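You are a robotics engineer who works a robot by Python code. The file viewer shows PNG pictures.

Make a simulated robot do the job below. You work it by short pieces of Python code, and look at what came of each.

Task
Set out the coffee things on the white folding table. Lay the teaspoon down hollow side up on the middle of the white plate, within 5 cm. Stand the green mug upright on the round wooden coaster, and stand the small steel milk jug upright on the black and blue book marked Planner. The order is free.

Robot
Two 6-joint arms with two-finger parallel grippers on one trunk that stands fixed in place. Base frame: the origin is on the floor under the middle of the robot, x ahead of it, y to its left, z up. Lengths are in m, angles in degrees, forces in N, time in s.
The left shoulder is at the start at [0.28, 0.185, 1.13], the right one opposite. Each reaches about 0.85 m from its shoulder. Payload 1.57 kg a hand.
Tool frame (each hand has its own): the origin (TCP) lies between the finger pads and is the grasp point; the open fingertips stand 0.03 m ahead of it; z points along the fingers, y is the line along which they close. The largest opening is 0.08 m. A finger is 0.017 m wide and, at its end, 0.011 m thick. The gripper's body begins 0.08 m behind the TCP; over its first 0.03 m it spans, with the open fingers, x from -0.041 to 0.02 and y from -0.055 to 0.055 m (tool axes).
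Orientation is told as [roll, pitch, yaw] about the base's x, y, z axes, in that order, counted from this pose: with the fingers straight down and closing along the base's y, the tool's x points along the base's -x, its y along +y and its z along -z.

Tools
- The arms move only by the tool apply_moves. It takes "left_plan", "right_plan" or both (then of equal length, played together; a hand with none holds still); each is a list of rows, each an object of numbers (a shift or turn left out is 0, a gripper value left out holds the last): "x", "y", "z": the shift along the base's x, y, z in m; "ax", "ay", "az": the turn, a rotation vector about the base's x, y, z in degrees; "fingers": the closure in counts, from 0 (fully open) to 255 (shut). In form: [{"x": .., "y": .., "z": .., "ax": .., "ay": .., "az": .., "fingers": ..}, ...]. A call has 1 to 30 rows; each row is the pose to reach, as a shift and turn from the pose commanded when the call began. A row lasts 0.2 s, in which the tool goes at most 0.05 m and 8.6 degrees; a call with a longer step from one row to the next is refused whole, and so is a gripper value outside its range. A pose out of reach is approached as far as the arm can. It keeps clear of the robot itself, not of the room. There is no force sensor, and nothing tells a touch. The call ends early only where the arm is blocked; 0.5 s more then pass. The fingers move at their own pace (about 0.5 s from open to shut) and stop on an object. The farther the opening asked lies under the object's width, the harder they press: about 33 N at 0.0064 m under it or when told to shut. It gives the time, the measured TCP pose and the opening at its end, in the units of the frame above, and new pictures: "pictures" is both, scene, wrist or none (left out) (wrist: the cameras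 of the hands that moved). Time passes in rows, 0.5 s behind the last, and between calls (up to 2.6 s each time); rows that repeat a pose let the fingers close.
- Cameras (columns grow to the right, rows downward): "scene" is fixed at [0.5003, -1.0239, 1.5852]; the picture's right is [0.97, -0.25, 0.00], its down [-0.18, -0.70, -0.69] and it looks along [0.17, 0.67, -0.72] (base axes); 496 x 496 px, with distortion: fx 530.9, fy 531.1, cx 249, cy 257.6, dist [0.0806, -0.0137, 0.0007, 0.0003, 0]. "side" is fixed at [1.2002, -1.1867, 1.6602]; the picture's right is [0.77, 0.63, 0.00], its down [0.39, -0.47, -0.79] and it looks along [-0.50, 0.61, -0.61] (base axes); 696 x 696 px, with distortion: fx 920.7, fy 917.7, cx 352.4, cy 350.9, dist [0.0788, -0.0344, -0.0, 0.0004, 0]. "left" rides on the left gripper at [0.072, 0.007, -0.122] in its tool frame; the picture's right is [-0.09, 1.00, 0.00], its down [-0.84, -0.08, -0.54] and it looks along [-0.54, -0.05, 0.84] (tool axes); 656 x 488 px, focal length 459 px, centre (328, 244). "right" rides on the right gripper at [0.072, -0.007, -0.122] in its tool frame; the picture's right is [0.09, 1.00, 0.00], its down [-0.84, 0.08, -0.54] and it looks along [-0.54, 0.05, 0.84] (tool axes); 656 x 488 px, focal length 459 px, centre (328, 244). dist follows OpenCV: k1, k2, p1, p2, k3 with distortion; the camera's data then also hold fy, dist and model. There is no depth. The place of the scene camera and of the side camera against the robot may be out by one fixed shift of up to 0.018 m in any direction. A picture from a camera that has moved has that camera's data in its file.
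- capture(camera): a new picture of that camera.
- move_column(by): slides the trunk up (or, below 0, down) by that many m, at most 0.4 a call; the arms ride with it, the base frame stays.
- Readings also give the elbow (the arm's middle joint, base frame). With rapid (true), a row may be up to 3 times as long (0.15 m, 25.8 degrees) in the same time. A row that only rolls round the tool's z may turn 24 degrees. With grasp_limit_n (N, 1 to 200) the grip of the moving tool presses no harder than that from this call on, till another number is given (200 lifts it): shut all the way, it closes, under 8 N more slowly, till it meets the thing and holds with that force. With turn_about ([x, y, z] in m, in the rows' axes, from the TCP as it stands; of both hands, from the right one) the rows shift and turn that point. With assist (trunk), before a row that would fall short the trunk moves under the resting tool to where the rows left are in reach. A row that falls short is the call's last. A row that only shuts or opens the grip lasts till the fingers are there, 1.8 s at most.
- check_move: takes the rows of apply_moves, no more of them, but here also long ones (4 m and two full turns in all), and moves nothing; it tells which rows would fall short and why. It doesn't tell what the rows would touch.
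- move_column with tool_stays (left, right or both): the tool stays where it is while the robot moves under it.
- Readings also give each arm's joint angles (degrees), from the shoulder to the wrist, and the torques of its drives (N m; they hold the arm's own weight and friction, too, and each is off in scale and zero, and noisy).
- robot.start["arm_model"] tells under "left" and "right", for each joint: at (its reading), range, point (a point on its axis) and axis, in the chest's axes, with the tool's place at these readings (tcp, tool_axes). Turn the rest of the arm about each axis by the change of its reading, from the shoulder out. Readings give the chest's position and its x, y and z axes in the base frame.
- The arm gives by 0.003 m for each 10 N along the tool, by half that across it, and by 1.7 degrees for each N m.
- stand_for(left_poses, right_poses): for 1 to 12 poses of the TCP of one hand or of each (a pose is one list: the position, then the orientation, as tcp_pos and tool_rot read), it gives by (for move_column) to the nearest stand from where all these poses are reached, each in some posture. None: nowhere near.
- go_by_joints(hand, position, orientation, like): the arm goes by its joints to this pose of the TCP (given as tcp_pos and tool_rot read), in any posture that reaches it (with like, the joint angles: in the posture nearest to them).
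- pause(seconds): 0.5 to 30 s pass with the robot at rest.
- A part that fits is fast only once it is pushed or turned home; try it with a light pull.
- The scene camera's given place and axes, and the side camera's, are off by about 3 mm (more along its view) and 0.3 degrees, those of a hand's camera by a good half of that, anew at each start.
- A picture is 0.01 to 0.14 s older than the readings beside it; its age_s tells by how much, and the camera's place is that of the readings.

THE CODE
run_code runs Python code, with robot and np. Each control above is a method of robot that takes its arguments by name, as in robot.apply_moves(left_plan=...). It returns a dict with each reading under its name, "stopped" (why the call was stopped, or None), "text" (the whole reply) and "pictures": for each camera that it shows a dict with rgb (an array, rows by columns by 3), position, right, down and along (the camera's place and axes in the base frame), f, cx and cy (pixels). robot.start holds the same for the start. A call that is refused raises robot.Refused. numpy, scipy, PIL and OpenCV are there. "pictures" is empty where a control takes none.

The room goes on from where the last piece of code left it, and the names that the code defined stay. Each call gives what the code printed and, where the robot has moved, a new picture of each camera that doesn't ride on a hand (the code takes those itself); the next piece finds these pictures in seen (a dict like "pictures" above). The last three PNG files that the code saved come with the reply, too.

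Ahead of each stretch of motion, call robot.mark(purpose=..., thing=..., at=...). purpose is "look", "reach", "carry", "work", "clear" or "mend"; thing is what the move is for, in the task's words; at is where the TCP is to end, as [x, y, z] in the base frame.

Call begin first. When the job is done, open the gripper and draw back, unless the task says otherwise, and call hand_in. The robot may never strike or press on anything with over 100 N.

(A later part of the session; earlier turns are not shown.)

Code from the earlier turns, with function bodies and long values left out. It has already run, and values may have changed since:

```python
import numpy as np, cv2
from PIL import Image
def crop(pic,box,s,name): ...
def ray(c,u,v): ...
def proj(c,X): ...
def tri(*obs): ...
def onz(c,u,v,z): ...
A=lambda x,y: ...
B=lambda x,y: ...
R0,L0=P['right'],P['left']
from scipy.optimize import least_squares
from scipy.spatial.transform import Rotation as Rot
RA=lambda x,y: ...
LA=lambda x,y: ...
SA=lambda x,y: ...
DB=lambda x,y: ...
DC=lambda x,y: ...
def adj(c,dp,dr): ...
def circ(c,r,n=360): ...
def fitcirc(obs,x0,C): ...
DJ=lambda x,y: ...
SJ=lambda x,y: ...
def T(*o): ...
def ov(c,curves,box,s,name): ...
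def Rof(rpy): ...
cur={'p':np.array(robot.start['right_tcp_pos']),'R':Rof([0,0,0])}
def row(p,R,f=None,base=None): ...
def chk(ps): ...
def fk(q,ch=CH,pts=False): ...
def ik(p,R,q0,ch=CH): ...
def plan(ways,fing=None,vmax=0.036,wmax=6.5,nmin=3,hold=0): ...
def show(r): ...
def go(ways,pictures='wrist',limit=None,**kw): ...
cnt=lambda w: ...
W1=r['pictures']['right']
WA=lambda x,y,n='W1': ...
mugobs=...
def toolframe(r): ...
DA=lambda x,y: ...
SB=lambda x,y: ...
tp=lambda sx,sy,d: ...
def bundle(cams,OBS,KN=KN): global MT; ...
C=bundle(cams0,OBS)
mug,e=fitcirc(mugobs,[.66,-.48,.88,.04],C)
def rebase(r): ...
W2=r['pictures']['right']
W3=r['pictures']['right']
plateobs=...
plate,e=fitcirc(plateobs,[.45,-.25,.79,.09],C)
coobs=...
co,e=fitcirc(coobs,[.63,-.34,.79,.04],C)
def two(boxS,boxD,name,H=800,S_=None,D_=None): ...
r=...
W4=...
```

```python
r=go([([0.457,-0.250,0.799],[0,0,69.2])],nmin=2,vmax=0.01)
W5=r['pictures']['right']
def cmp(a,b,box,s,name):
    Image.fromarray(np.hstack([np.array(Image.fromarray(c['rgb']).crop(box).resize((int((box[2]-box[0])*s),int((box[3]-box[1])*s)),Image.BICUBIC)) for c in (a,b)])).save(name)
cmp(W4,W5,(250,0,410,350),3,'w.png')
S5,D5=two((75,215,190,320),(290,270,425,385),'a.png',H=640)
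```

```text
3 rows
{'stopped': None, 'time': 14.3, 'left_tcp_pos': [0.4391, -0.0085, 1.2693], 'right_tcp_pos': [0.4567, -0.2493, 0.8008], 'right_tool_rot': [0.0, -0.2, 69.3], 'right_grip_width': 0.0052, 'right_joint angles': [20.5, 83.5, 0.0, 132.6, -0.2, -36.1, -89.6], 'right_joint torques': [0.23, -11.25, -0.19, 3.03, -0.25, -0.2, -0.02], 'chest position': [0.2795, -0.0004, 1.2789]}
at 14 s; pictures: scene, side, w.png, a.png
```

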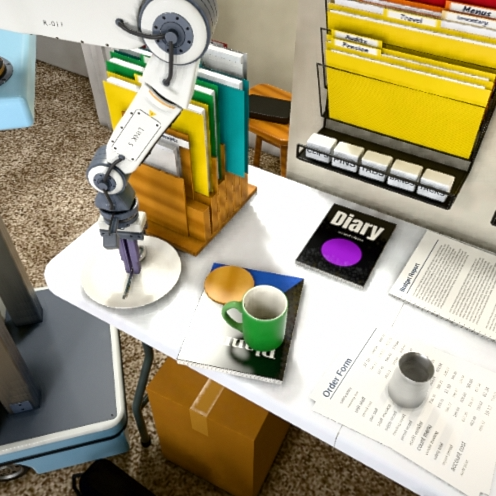

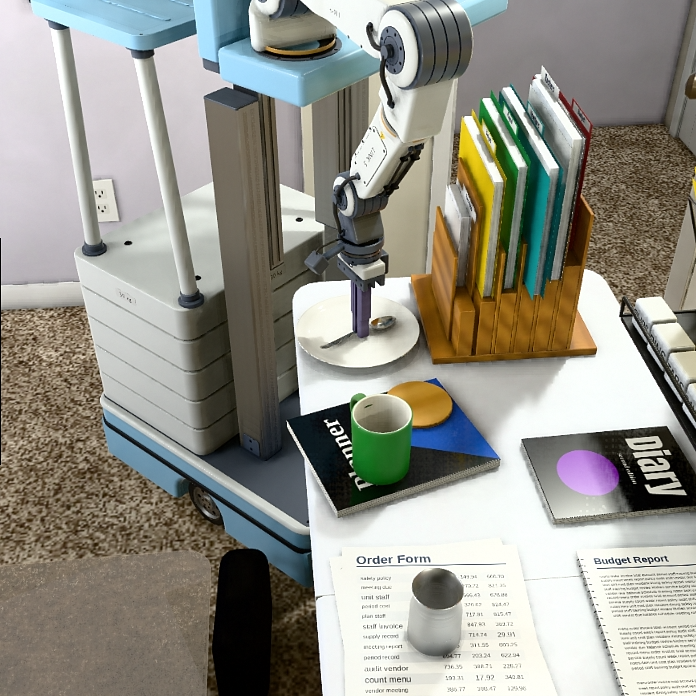

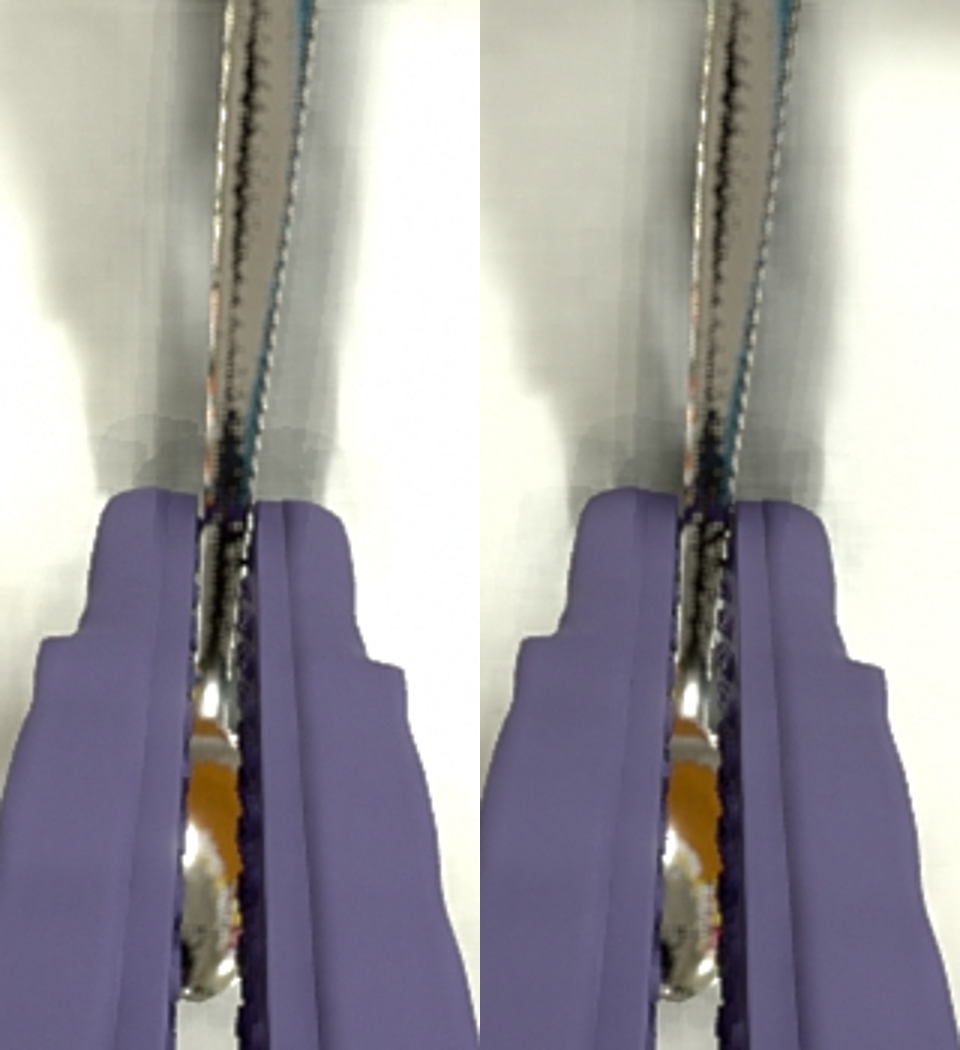

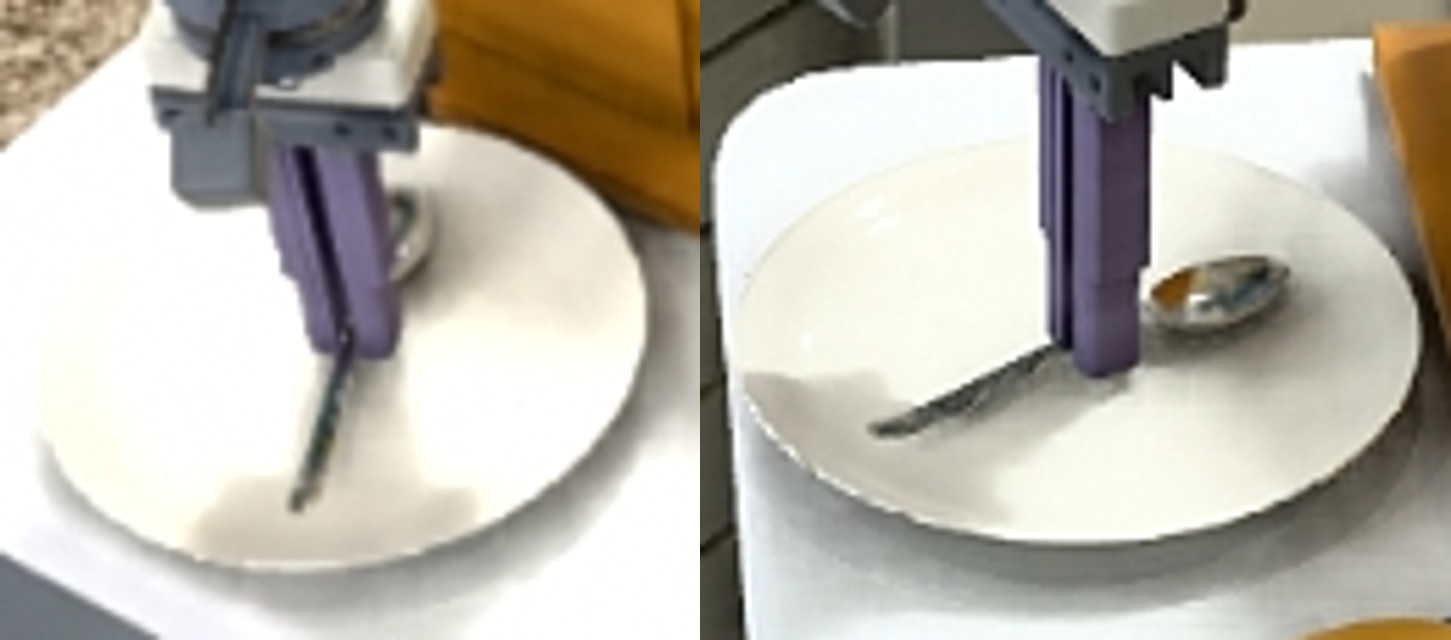

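```python
robot.mark(purpose='clear',thing='teaspoon',at=[0.457,-0.250,0.799])
r=robot.apply_moves(right_plan=[{'fingers':int(cnt(0.028))}],pictures='wrist');show(r)
W6=r['pictures']['right'];Image.fromarray(W6['rgb']).resize((1312,976),Image.BICUBIC).save('w.png')
S6,D6=two((75,215,190,320),(290,270,425,385),'a.png',H=640)
def fixw(c):
    Mc=np.array([c['right'],c['down'],c['along']]).T
    return adj(c,Mc@MT[:3],Mc@MT[3:])
C['W2']=fixw(W2)
print('handle',onz(C['W2'],475,170,.857),onz(C['W1'],440,137,.857))
m2=[WA(x,y,'W2') for x,y in[(440,320),(866,320),(600,133),(740,145),(500,190),(825,215),(465,410),(835,435)]]
print(fitcirc(m2+mugobs,[.66,-.48,.88,.04],C))
for o in [(431,310),(873,320),(452,320),(858,320)]:
    X=onz(C['W2'],*WA(*o)[1:],.869);print(X,np.linalg.norm(X[:2]-mug[:2]))
```

```text
{'stopped': None, 'time': 14.9, 'left_tcp_pos': [0.4391, -0.0085, 1.2693], 'right_tcp_pos': [0.4566, -0.2494, 0.8006], 'right_tool_rot': [0.0, -0.2, 69.3], 'right_grip_width': 0.0277, 'right_joint angles': [20.5, 83.5, 0.0, 132.6, -0.1, -36.1, -89.6], 'right_joint torques': [-0.16, -11.76, -0.24, 2.9, -0.3, -0.12, 0.04], 'chest position': [0.2795, -0.0004, 1.2789]}
handle [ 0.6167 -0.4509  0.857 ] [ 0.6168 -0.4512  0.857 ]
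(array([ 0.6719, -0.4715,  0.8683,  0.0384]), array([-0. ,  0.5, -1.2, -1. , -1.3, -1. ,  0. ,  2.3, -0.4,  1.2,  1.9, -0.8,  0.3,  1. , -1. ,  1.1,  0.4, -0.4, -0.2,  0.1, -0.2, -1.4, -0.7, -0.2, -0.4,
        0.8,  0.1,  0.4,  0. , -0.5,  0.1,  0.2]))
[ 0.7081 -0.4882  0.869 ] 0.03945194315195808
[ 0.6324 -0.465   0.869 ] 0.040272721299611076
[ 0.7053 -0.4854  0.869 ] 0.035729459804967736
[ 0.635  -0.4657  0.869 ] 0.03758658287286496
at 15 s; pictures: scene, side, w.png, a.png
```

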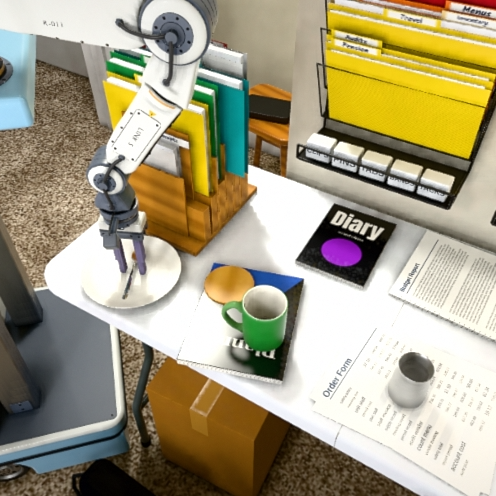

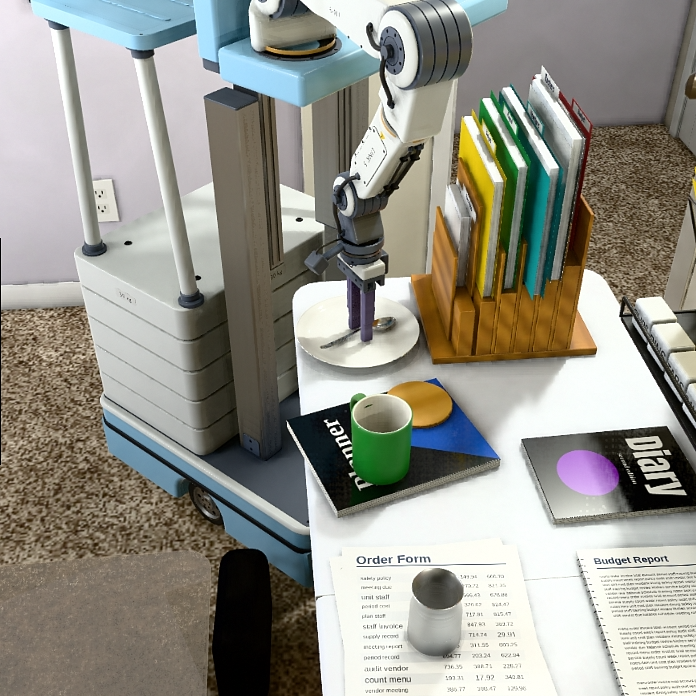

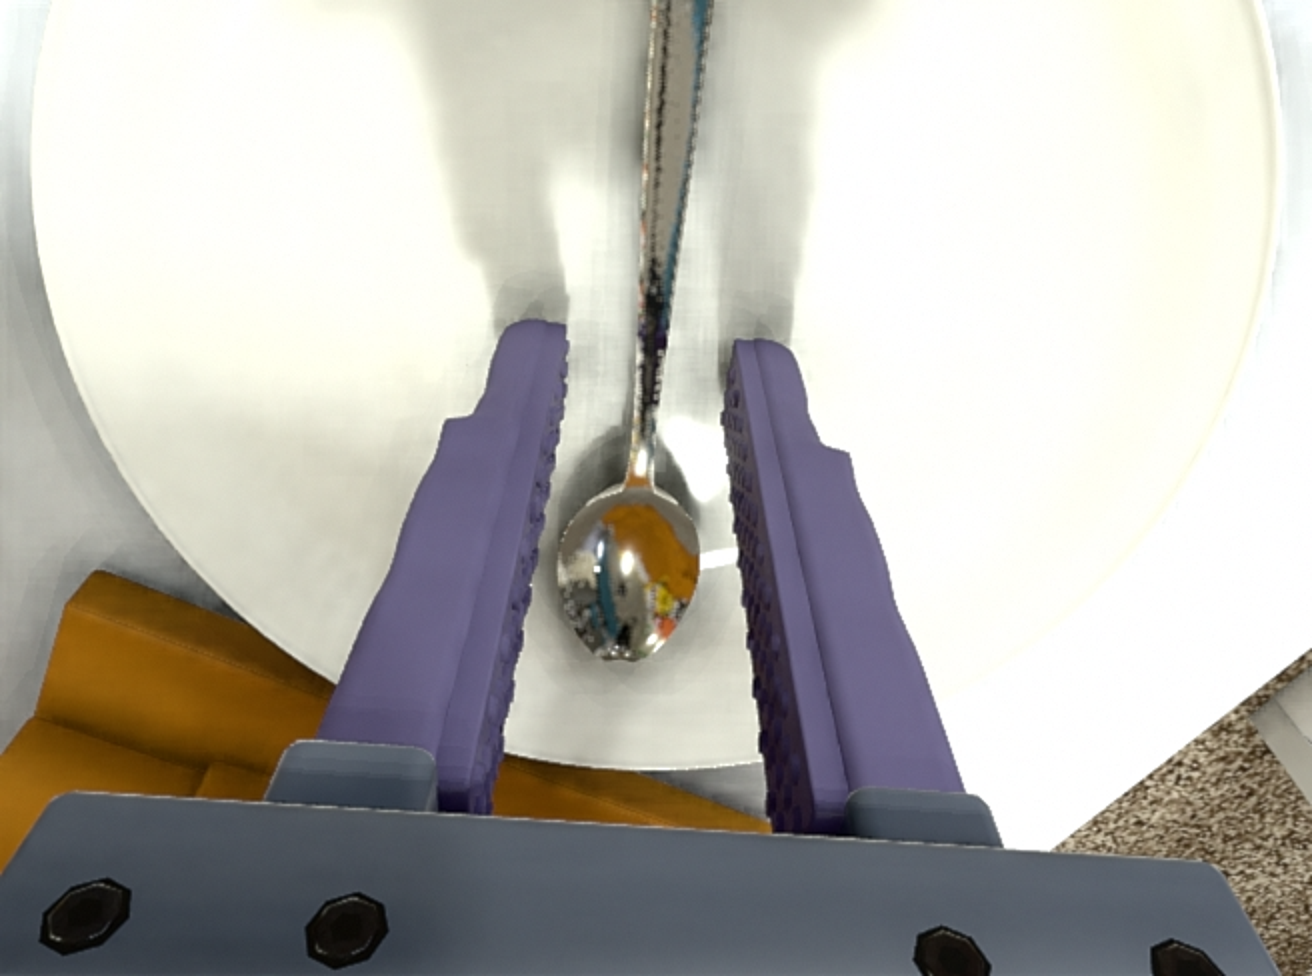

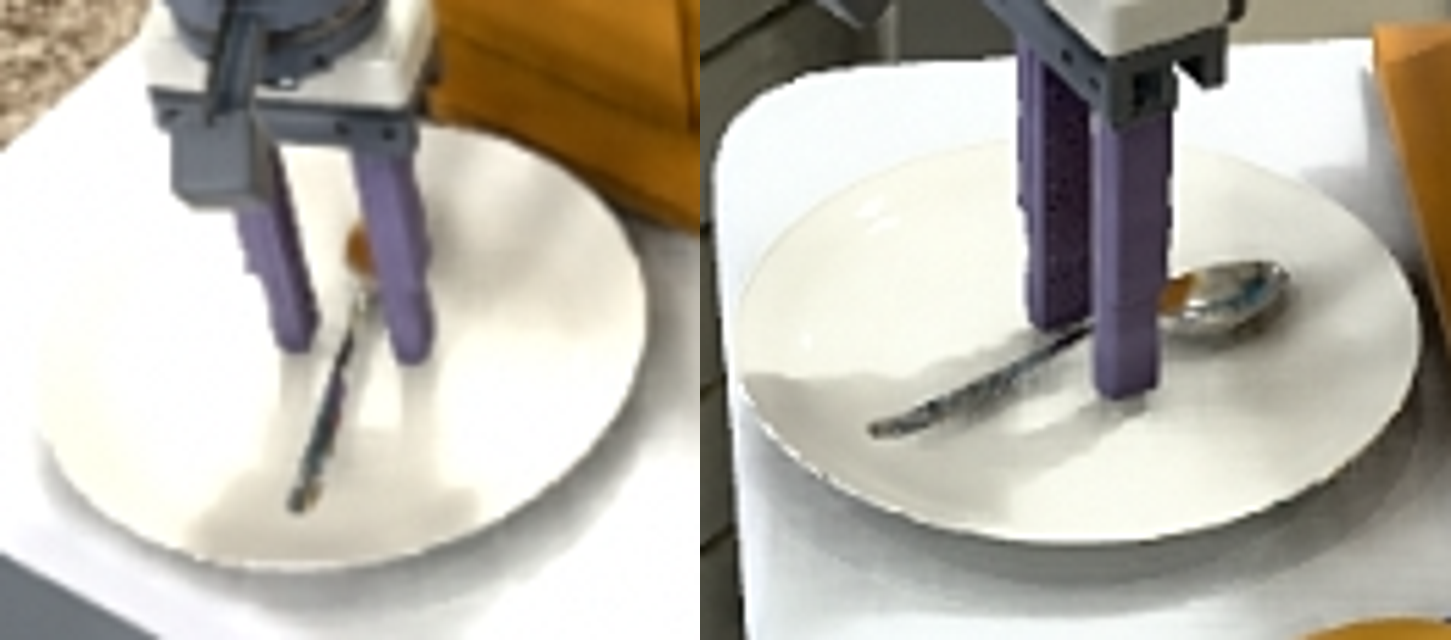

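```python
robot.mark(purpose='reach',thing='green mug',at=[0.707,-0.486,0.857])
Y=[0,0,69.2]
r=go([([0.459,-0.252,0.835],Y),([0.50,-0.29,0.885],Y),([0.60,-0.385,0.935],Y),([0.693,-0.472,0.935],Y),([0.707,-0.4855,0.900],Y),([0.707,-0.4855,0.857],Y)],vmax=0.032)
if r:
    W7=r['pictures']['right'];Image.fromarray(W7['rgb']).resize((1312,976),Image.BICUBIC).save('w.png')
    S7,D7=two((200,240,320,360),(325,360,465,500),'a.png',H=700)
```

```text
17 rows
{'stopped': None, 'time': 18.9, 'left_tcp_pos': [0.4391, -0.0085, 1.2693], 'right_tcp_pos': [0.7061, -0.4859, 0.8583], 'right_tool_rot': [0.0, -0.2, 69.3], 'right_grip_width': 0.0277, 'right_joint angles': [35.3, 79.3, 0.0, 66.8, 0.2, 33.9, -104.7], 'right_joint torques': [-0.16, -18.12, -0.13, -3.24, -0.27, -0.23, 0.01], 'chest position': [0.2795, -0.0004, 1.2789]}
at 19 s; pictures: scene, side, w.png, a.png
```

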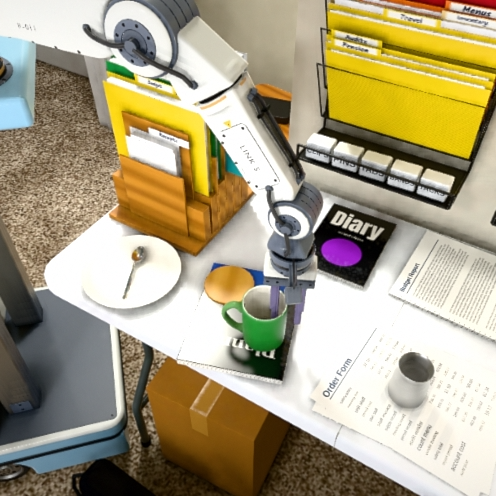

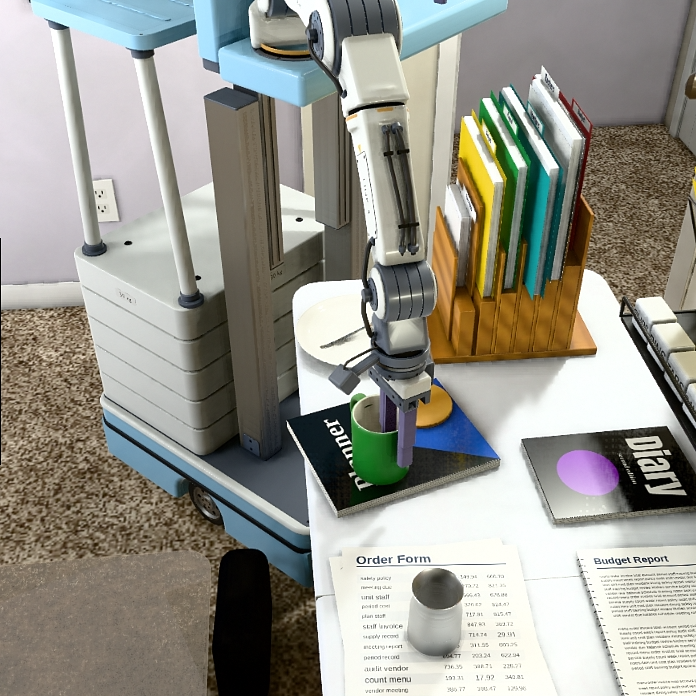

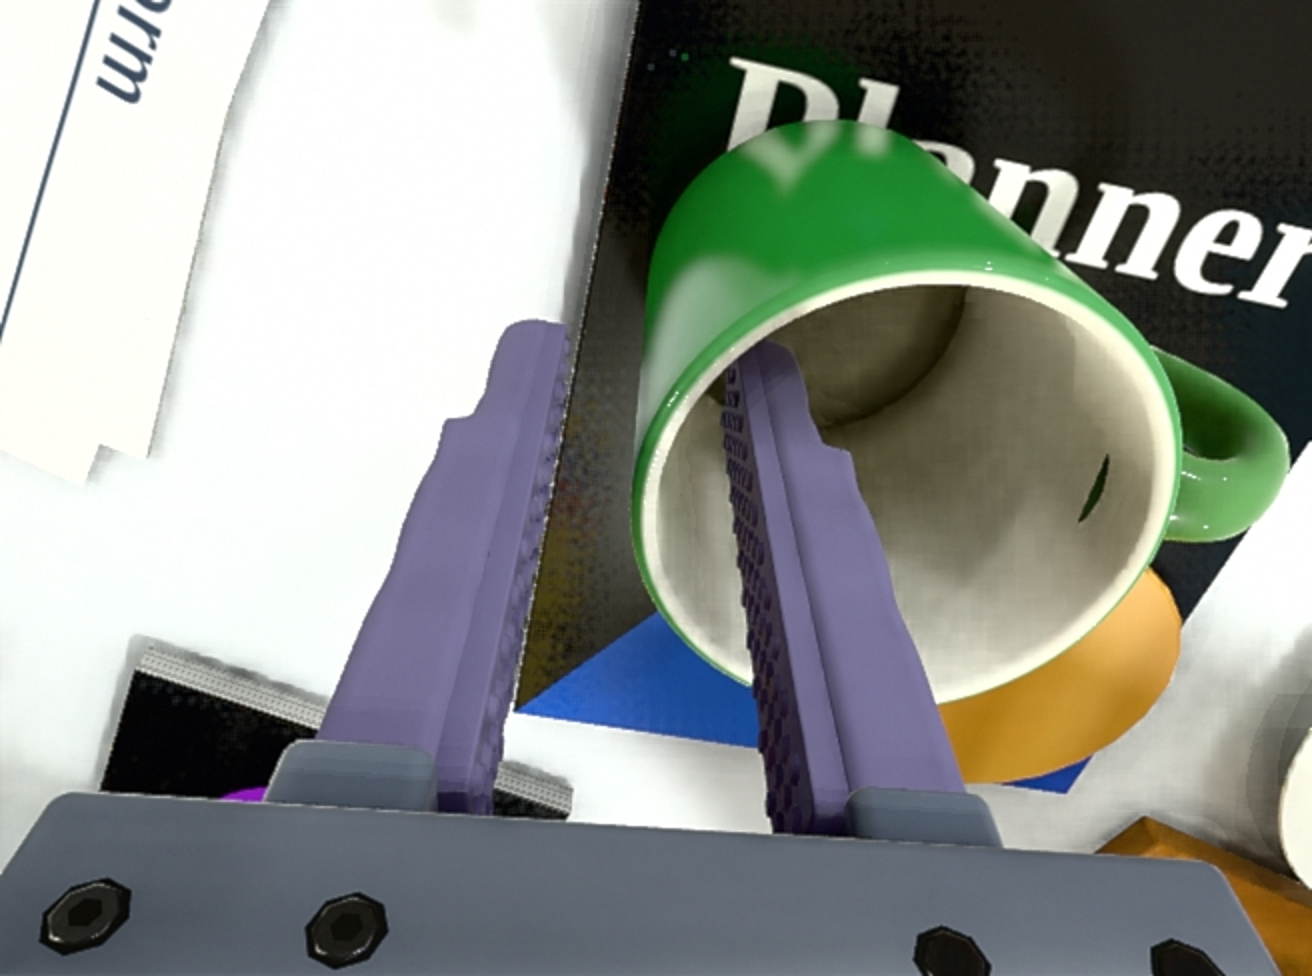

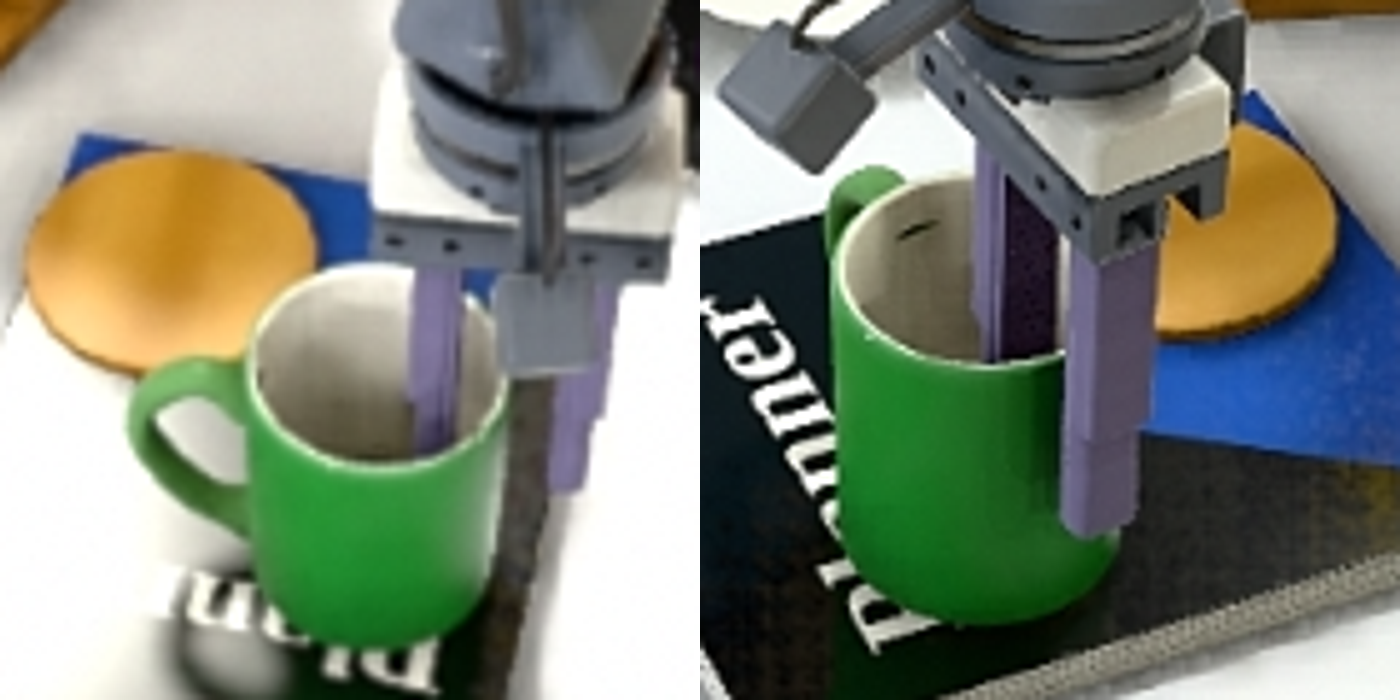

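```python
r=robot.apply_moves(right_plan=[{'fingers':255}],grasp_limit_n=30,pictures='wrist');show(r)
W8=r['pictures']['right'];Image.fromarray(W8['rgb']).resize((1312,976),Image.BICUBIC).save('w.png')
rg=r
crop(W1,(380,165,500,300),8,'a.png')
crop(L0,(15,195,125,290),9,'b.png')
```

```text
{'stopped': None, 'time': 19.5, 'left_tcp_pos': [0.4391, -0.0085, 1.2692], 'right_tcp_pos': [0.7057, -0.4861, 0.8592], 'right_tool_rot': [0.3, -0.1, 69.3], 'right_grip_width': 0.0057, 'right_joint angles': [35.3, 79.2, 0.0, 66.6, 0.0, 34.5, -104.5], 'right_joint torques': [-0.4, -17.68, -0.15, -3.94, -0.35, -0.28, 0.06], 'chest position': [0.2795, -0.0004, 1.2789]}
at 20 s; pictures: scene, side, w.png, a.png, b.png
```

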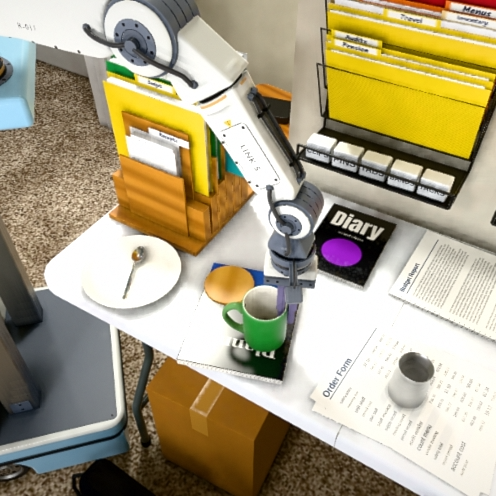

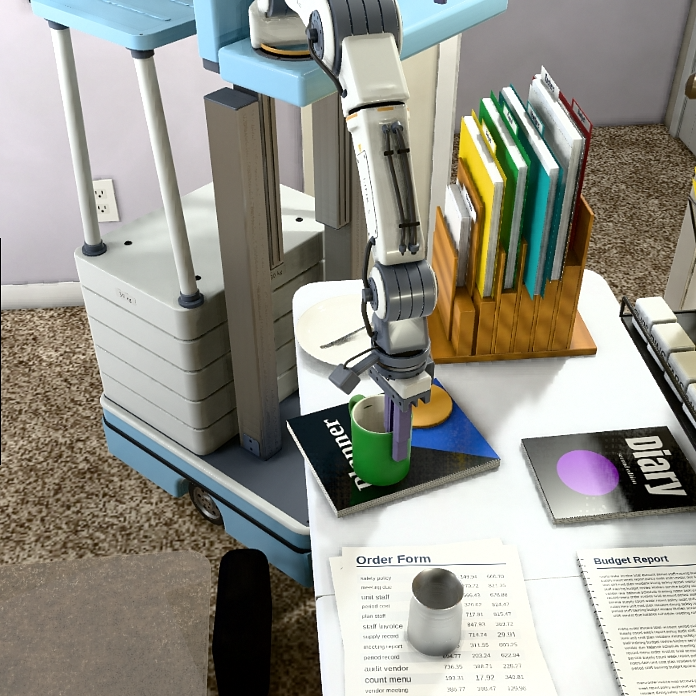

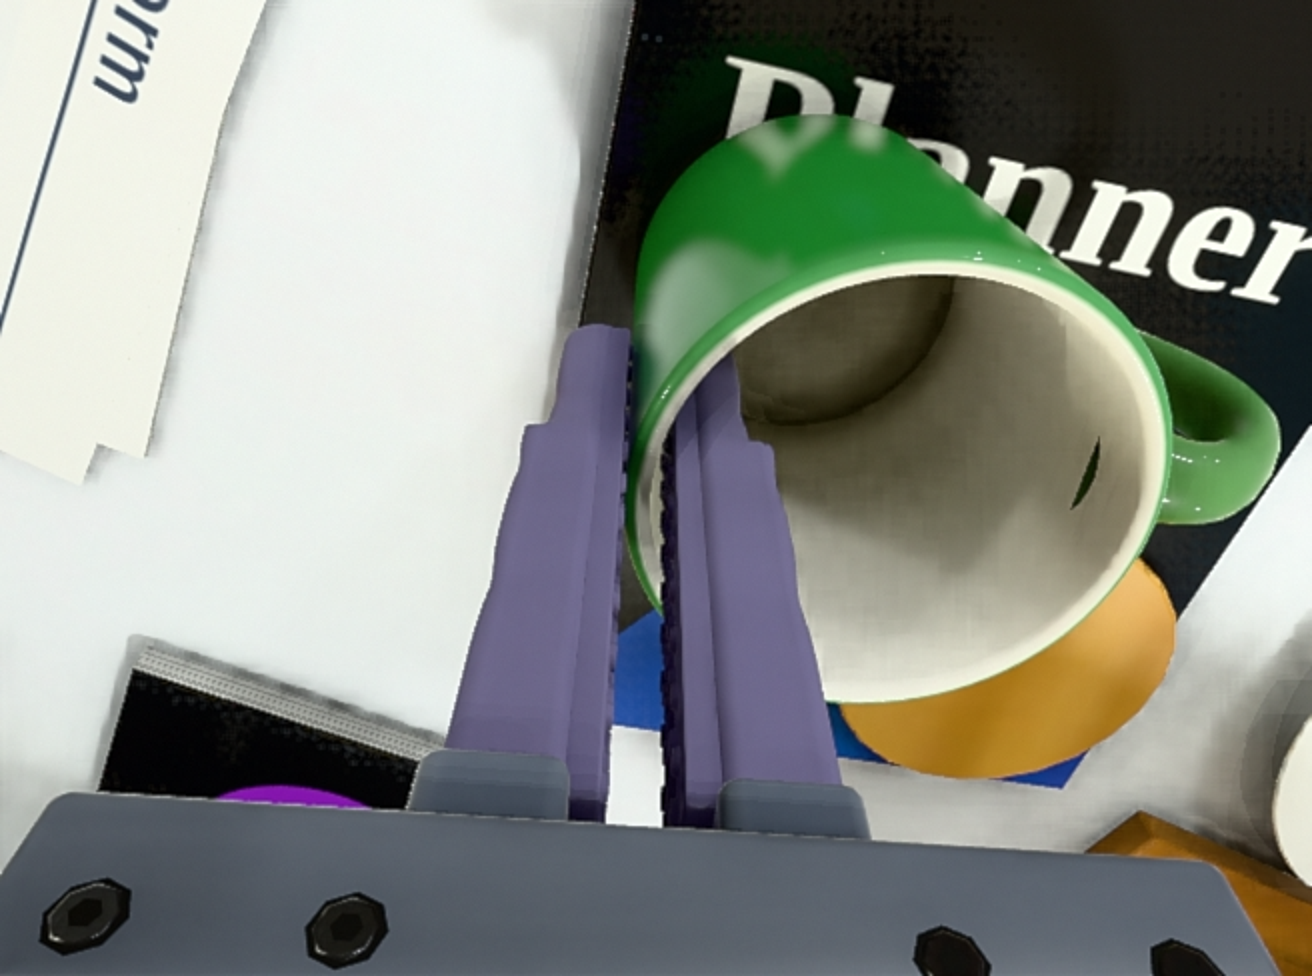

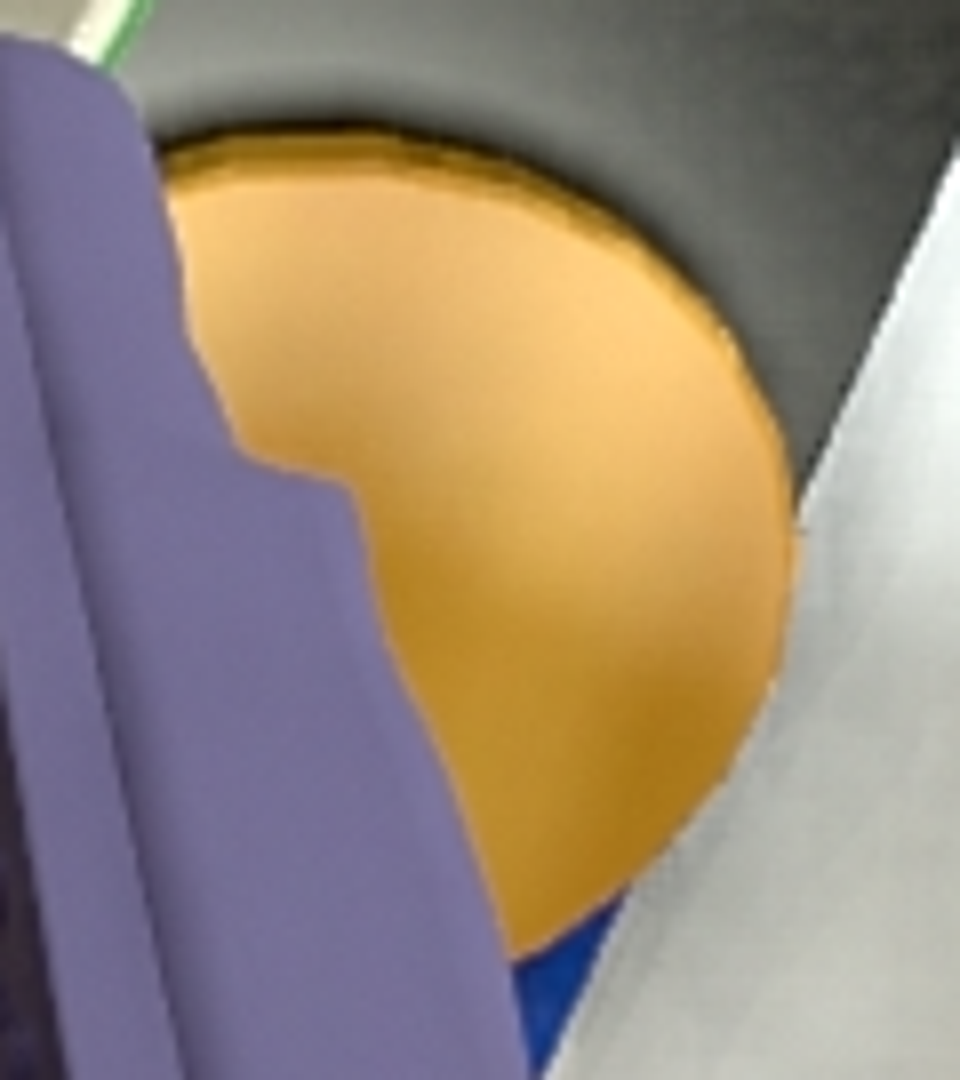

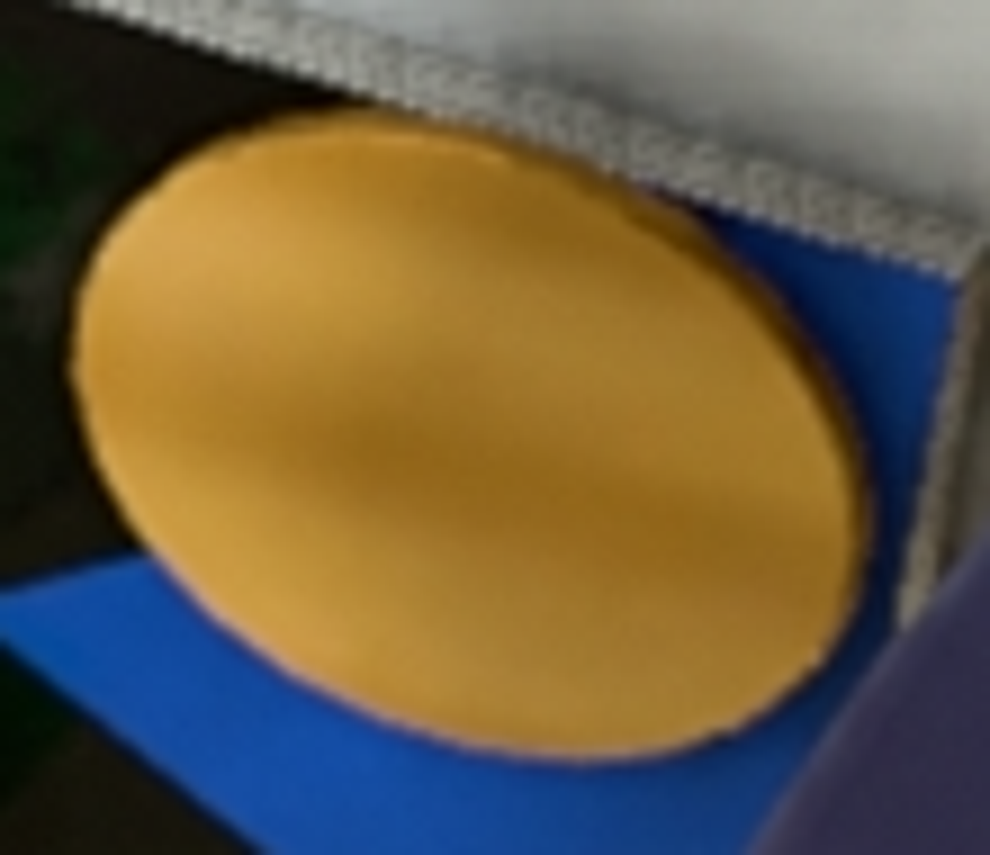

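```python
robot.mark(purpose='carry',thing='green mug',at=[0.672,-0.353,0.863])
r=go([([0.705,-0.480,0.884],Y),([0.690,-0.42,0.895],Y),([0.675,-0.361,0.888],Y),([0.6725,-0.3535,0.872],Y)],vmax=0.022)
if r:
    W9=r['pictures']['right'];Image.fromarray(W9['rgb']).resize((1312,976),Image.BICUBIC).save('w.png')
    S9,D9=two((180,200,300,320),(360,300,500,440),'a.png',H=700)
```

```text
10 rows
{'stopped': None, 'time': 22.0, 'left_tcp_pos': [0.4399, -0.007, 1.2685], 'right_tcp_pos': [0.6753, -0.3552, 0.8798], 'right_tool_rot': [-0.3, 0.3, 69.4], 'right_grip_width': 0.0078, 'right_joint angles': [22.9, 66.9, 0.0, 97.4, -1.2, 15.5, -91.2], 'right_joint torques': [1.38, -7.2, -0.05, 1.52, -0.48, 0.58, 0.08], 'chest position': [0.2794, -0.0005, 1.2799]}
at 22 s; pictures: scene, side, w.png, a.png
```

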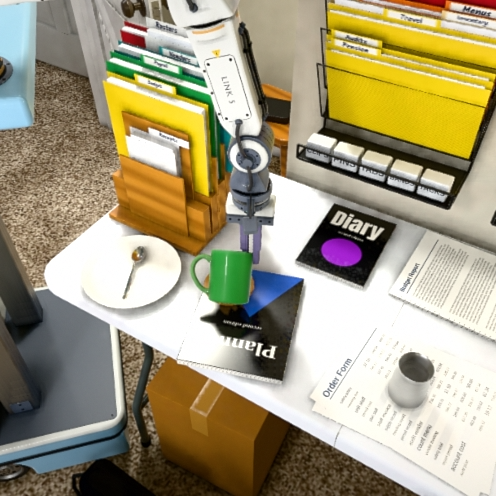

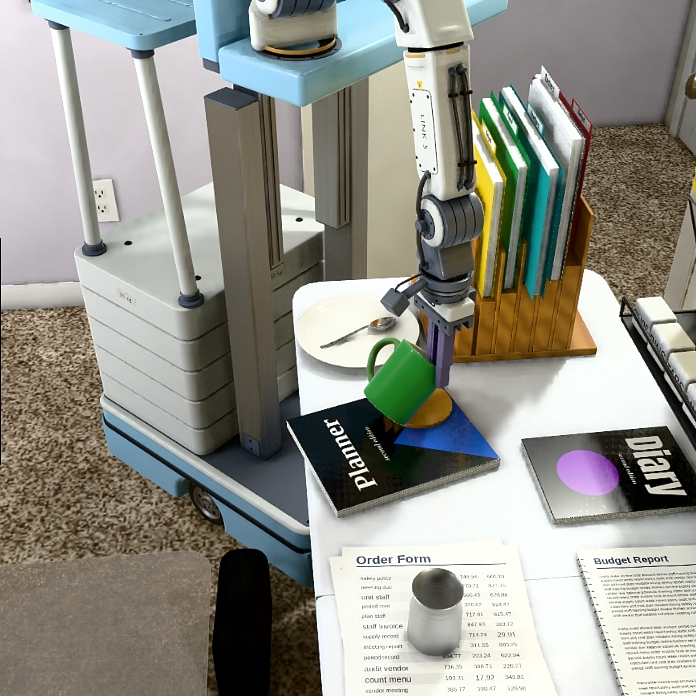

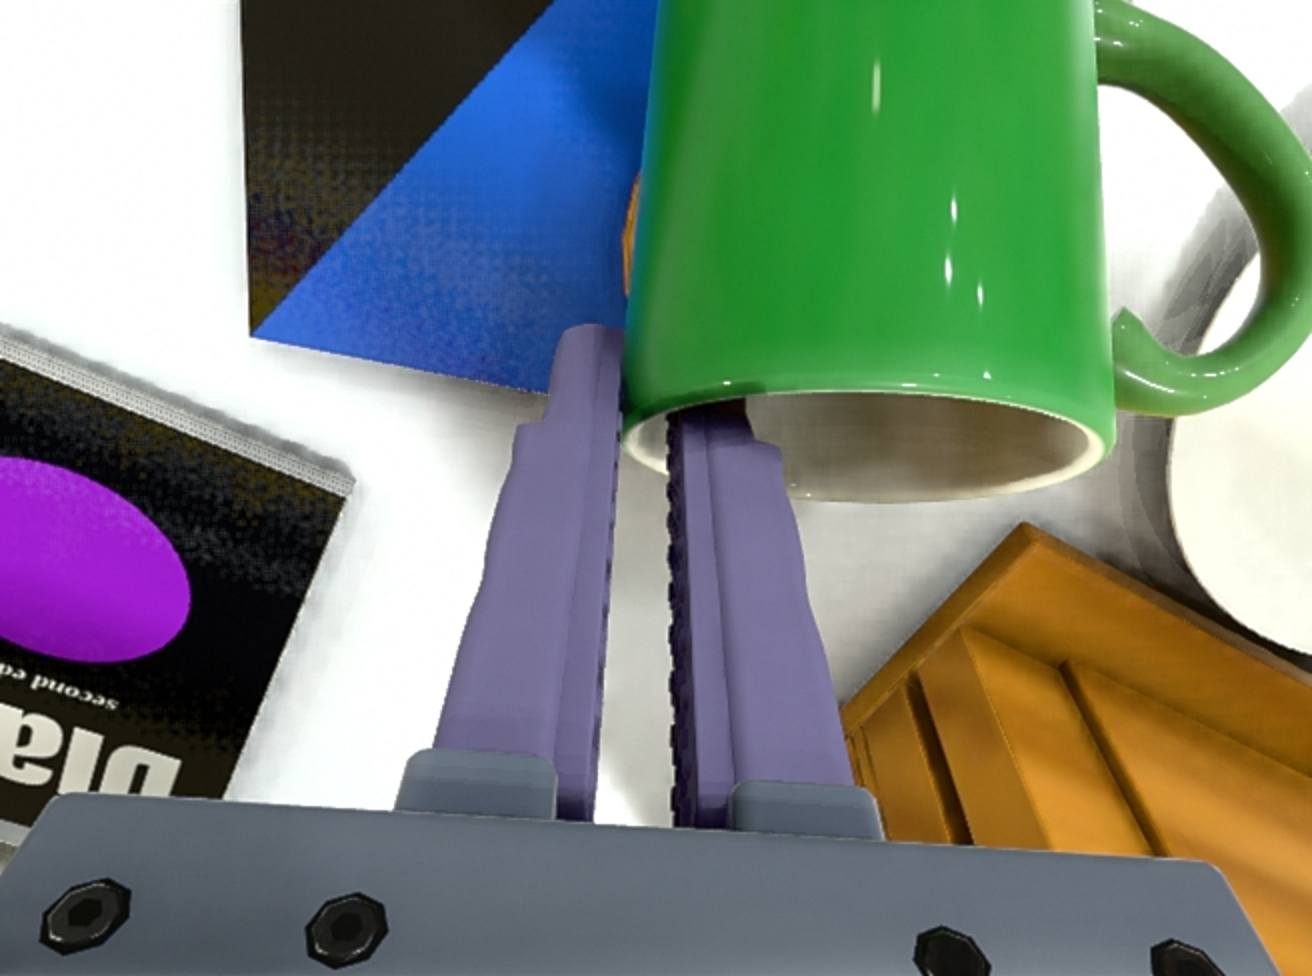

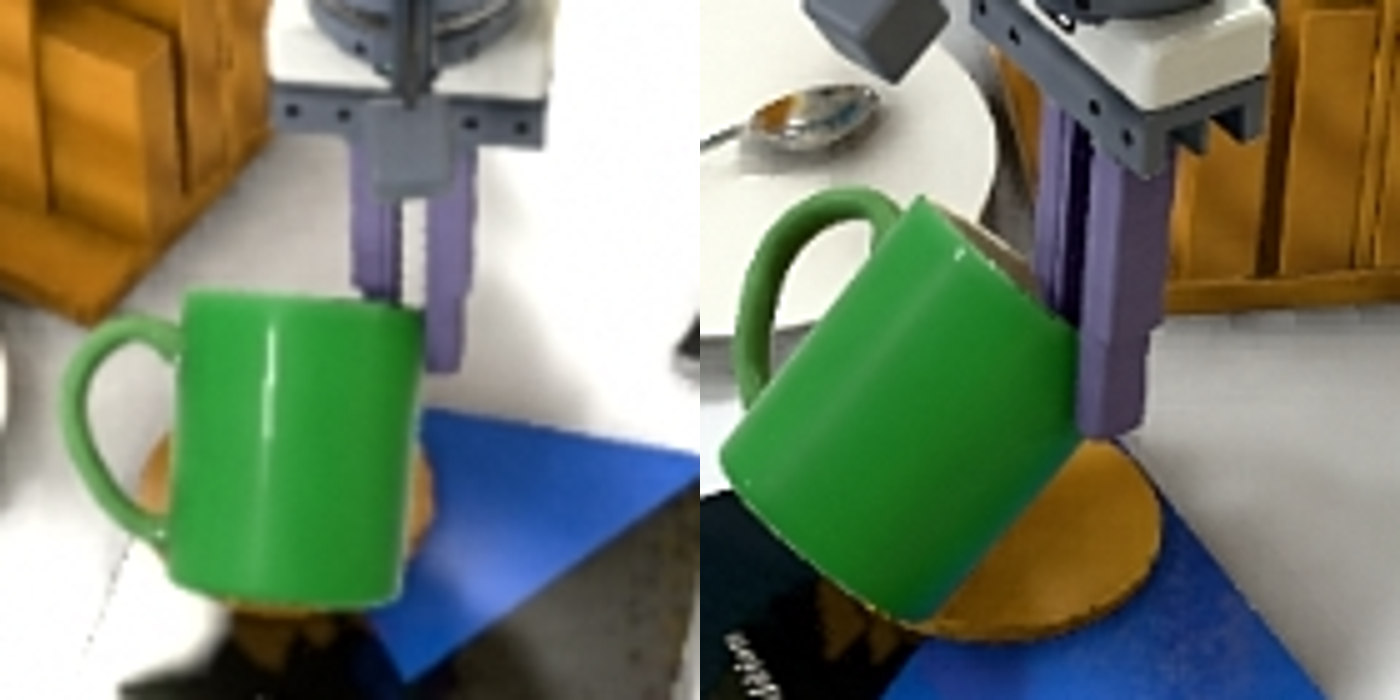

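```python
print(r['text'])
C['W9']=fixw(W9);C['W8']=fixw(W8)
for k,c in (('S9',S9),('D9',D9)):
    C[k]=dict(C[k[0]]);C[k]['rgb']=c['rgb']
crop(D9,(355,325,465,440),9,'a.png');crop(S9,(185,235,275,325),11,'b.png')
# rim fit in the wrist picture
def rimfit(obs,x0):
    def res(x):
        n=Rot.from_rotvec([x[3],x[4],0]).apply([0,0,1]);out=[]
        e1=np.cross(n,[0,1,0]);e1/=np.linalg.norm(e1);e2=np.cross(n,e1)
        t=np.linspace(0,2*np.pi,1440);X=x[:3]+.0384*(np.outer(np.cos(t),e1)+np.outer(np.sin(t),e2))
        pr={}
        for c,u,v in obs:
            if c not in pr: pr[c]=proj(C[c],X)
            out.append(np.min(np.linalg.norm(pr[c]-[u,v],axis=1)))
        return out
    s=least_squares(res,x0,diff_step=None,x_scale=[.01,.01,.01,.2,.2]);n=Rot.from_rotvec([s.x[3],s.x[4],0]).apply([0,0,1])
    return s.x[:3],n,np.round(s.fun,1)
o9=[WA(x,y,'W9') for x,y in[(630,437),(660,412),(760,394),(880,390),(1000,399),(1080,420),(1102,445),(1070,475),(980,495),(880,501),(800,497),(660,469)]]
c9,n9,e=rimfit(o9,[.64,-.34,.875,-.7,.25]);print(c9,n9,np.degrees(np.arccos(n9[2])),e)
o8=[WA(x,y,'W8') for x,y in[(641,480),(680,398),(780,304),(940,266),(1060,291),(1140,365),(1162,450),(1135,555),(1060,635),(950,690),(860,700),(650,575)]]
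c8,n8,e=rimfit(o8,[.671,-.473,.869,0.01,0.01]);print(c8,n8,np.degrees(np.arccos(n8[2])),e)
for rr,c,n in((rg,c8,n8),(r,c9,n9)):
    p,M=toolframe(rr);print('tool',M.T@(c-p),M.T@n,'bottom',c-n*.096)
```

```text
time: 22.0
left_tcp_pos: [0.4399, -0.007, 1.2685]
left_tool_rot: [0.1, 0.0, 0.1]
left_grip_width: 0.0801
left_joint angles: [-50.4, -9.4, 0.0, 129.7, 0.0, 59.7, 50.5]
left_joint torques: [0.46, -4.58, -0.16, -5.56, 0.02, 0.09, 0.0]
left_elbow: [0.2661, 0.1994, 1.6091]
right_tcp_pos: [0.6753, -0.3552, 0.8798]
right_tool_rot: [-0.3, 0.3, 69.4]
right_grip_width: 0.0078
right_joint angles: [22.9, 66.9, 0.0, 97.4, -1.2, 15.5, -91.2]
right_joint torques: [1.38, -7.2, -0.05, 1.52, -0.48, 0.58, 0.08]
right_elbow: [0.5694, -0.3078, 1.3768]
right joints allow a turn about the tool's z of: [260.0, -80.0]
trunk travel left (down, up): [-0.875, 0.115]
chest position: [0.2794, -0.0005, 1.2799]
chest axes: [[1.0, 0.0003, 0.0002], [-0.0003, 1.0, -0.0003], [-0.0002, 0.0003, 1.0]]
[ 0.6457 -0.3384  0.869 ] [0.253  0.6786 0.6896] 46.403750342224455 [0.1 1.1 0.6 0.9 0.2 0.9 0.6 0.1 0.3 0.4 0.2 0.4]
[ 0.6732 -0.4712  0.8701] [-0.0014 -0.0138  0.9999] 0.7960446538717564 [0.7 1.3 0.8 0.7 0.5 0.2 0.6 0.7 0.3 0.5 0.5 0.2]
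tool [-0.0025  0.0357 -0.0108] [ 0.0117  0.0017 -0.9999] bottom [ 0.6734 -0.4699  0.7742]
tool [-0.0054  0.0336  0.0106] [-0.7206 -0.0017 -0.6934] bottom [ 0.6215 -0.4035  0.8028]
at 22 s; pictures: a.png, b.png
```

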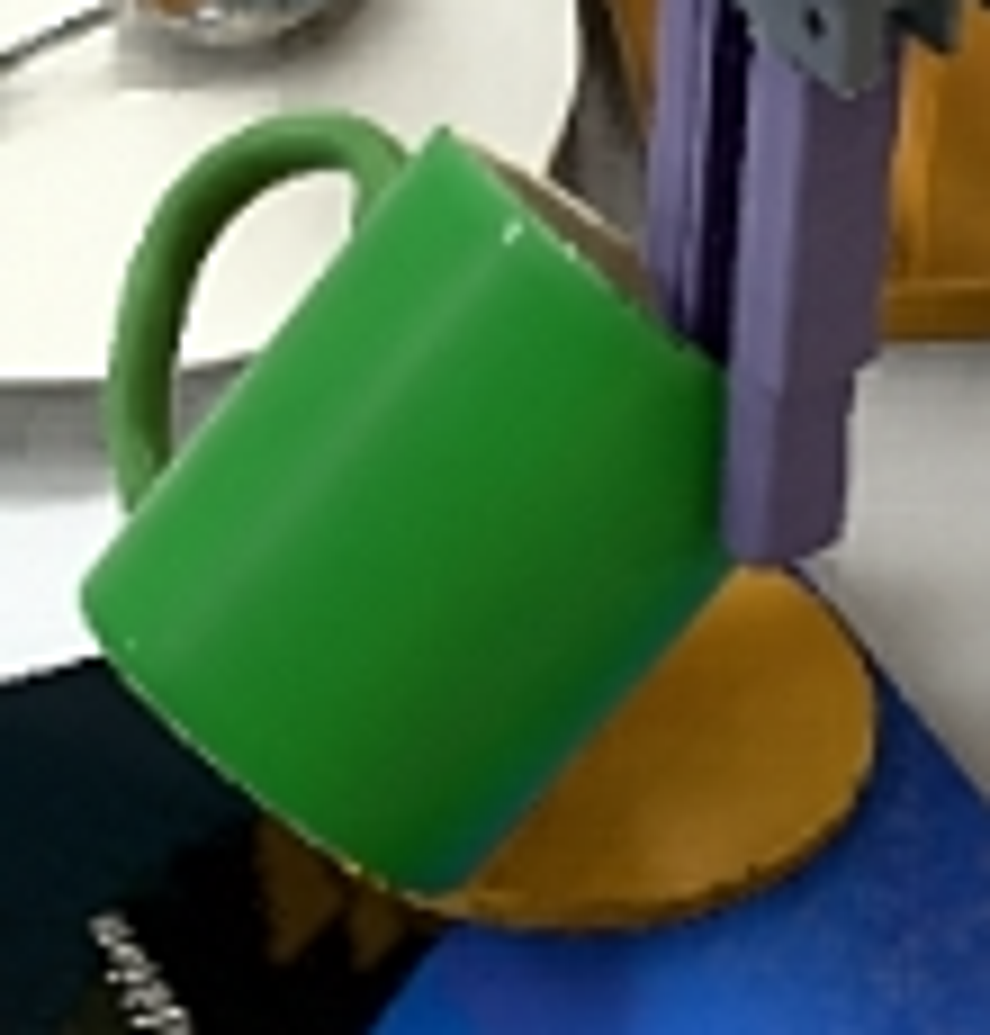

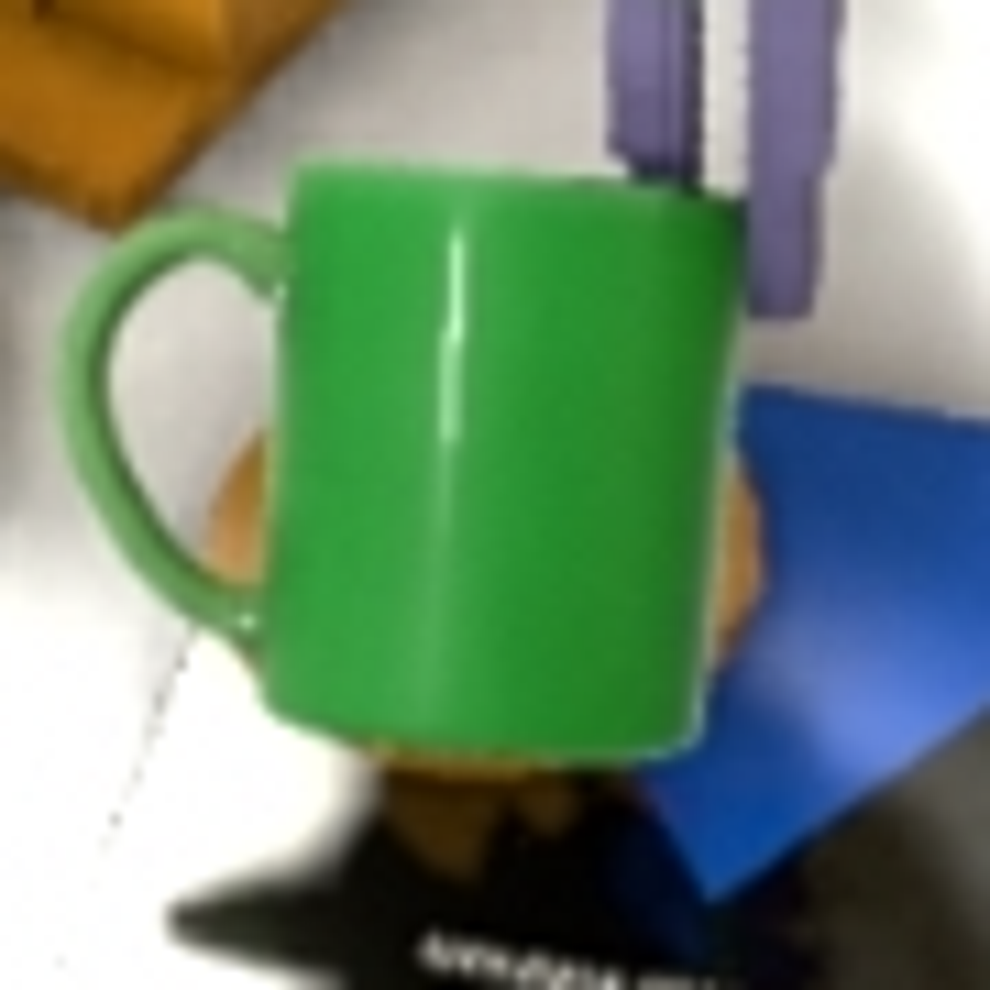

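```python
U=np.array([np.cos(np.radians(69.5)),np.sin(np.radians(69.5)),0])
base=np.array([0.6745,-0.3548,0.878])
def arc(phi): 
    f=np.radians(phi);f0=np.radians(24)
    return base+U*0.094*(np.sin(f)-np.sin(f0))+np.array([0,0,0.094*(np.cos(f)-np.cos(f0))])
robot.mark(purpose='mend',thing='green mug',at=arc(-26).round(4).tolist())
r=go([(arc(20),Y),(arc(10),Y),(arc(-2),Y)],vmax=0.009)
Wa=r['pictures']['right'];Image.fromarray(Wa['rgb']).resize((1312,976),Image.BICUBIC).save('w.png')
Sa,Da=two((180,220,300,340),(340,320,480,460),'a.png',H=700)
print(cur['p'])
```

```text
7 rows
{'stopped': None, 'time': 23.8, 'left_tcp_pos': [0.4387, -0.0092, 1.2684], 'right_tcp_pos': [0.6592, -0.3948, 0.8868], 'right_tool_rot': [0.0, 0.2, 69.3], 'right_grip_width': 0.0081, 'right_joint angles': [28.8, 65.9, 0.0, 97.2, -0.3, 16.9, -97.9], 'right_joint torques': [-0.57, -16.69, -0.15, -2.55, -0.36, 0.05, 0.05], 'chest position': [0.2798, -0.001, 1.2798]}
[ 0.66   -0.3937  0.8861]
at 24 s; pictures: scene, side, w.png, a.png
```

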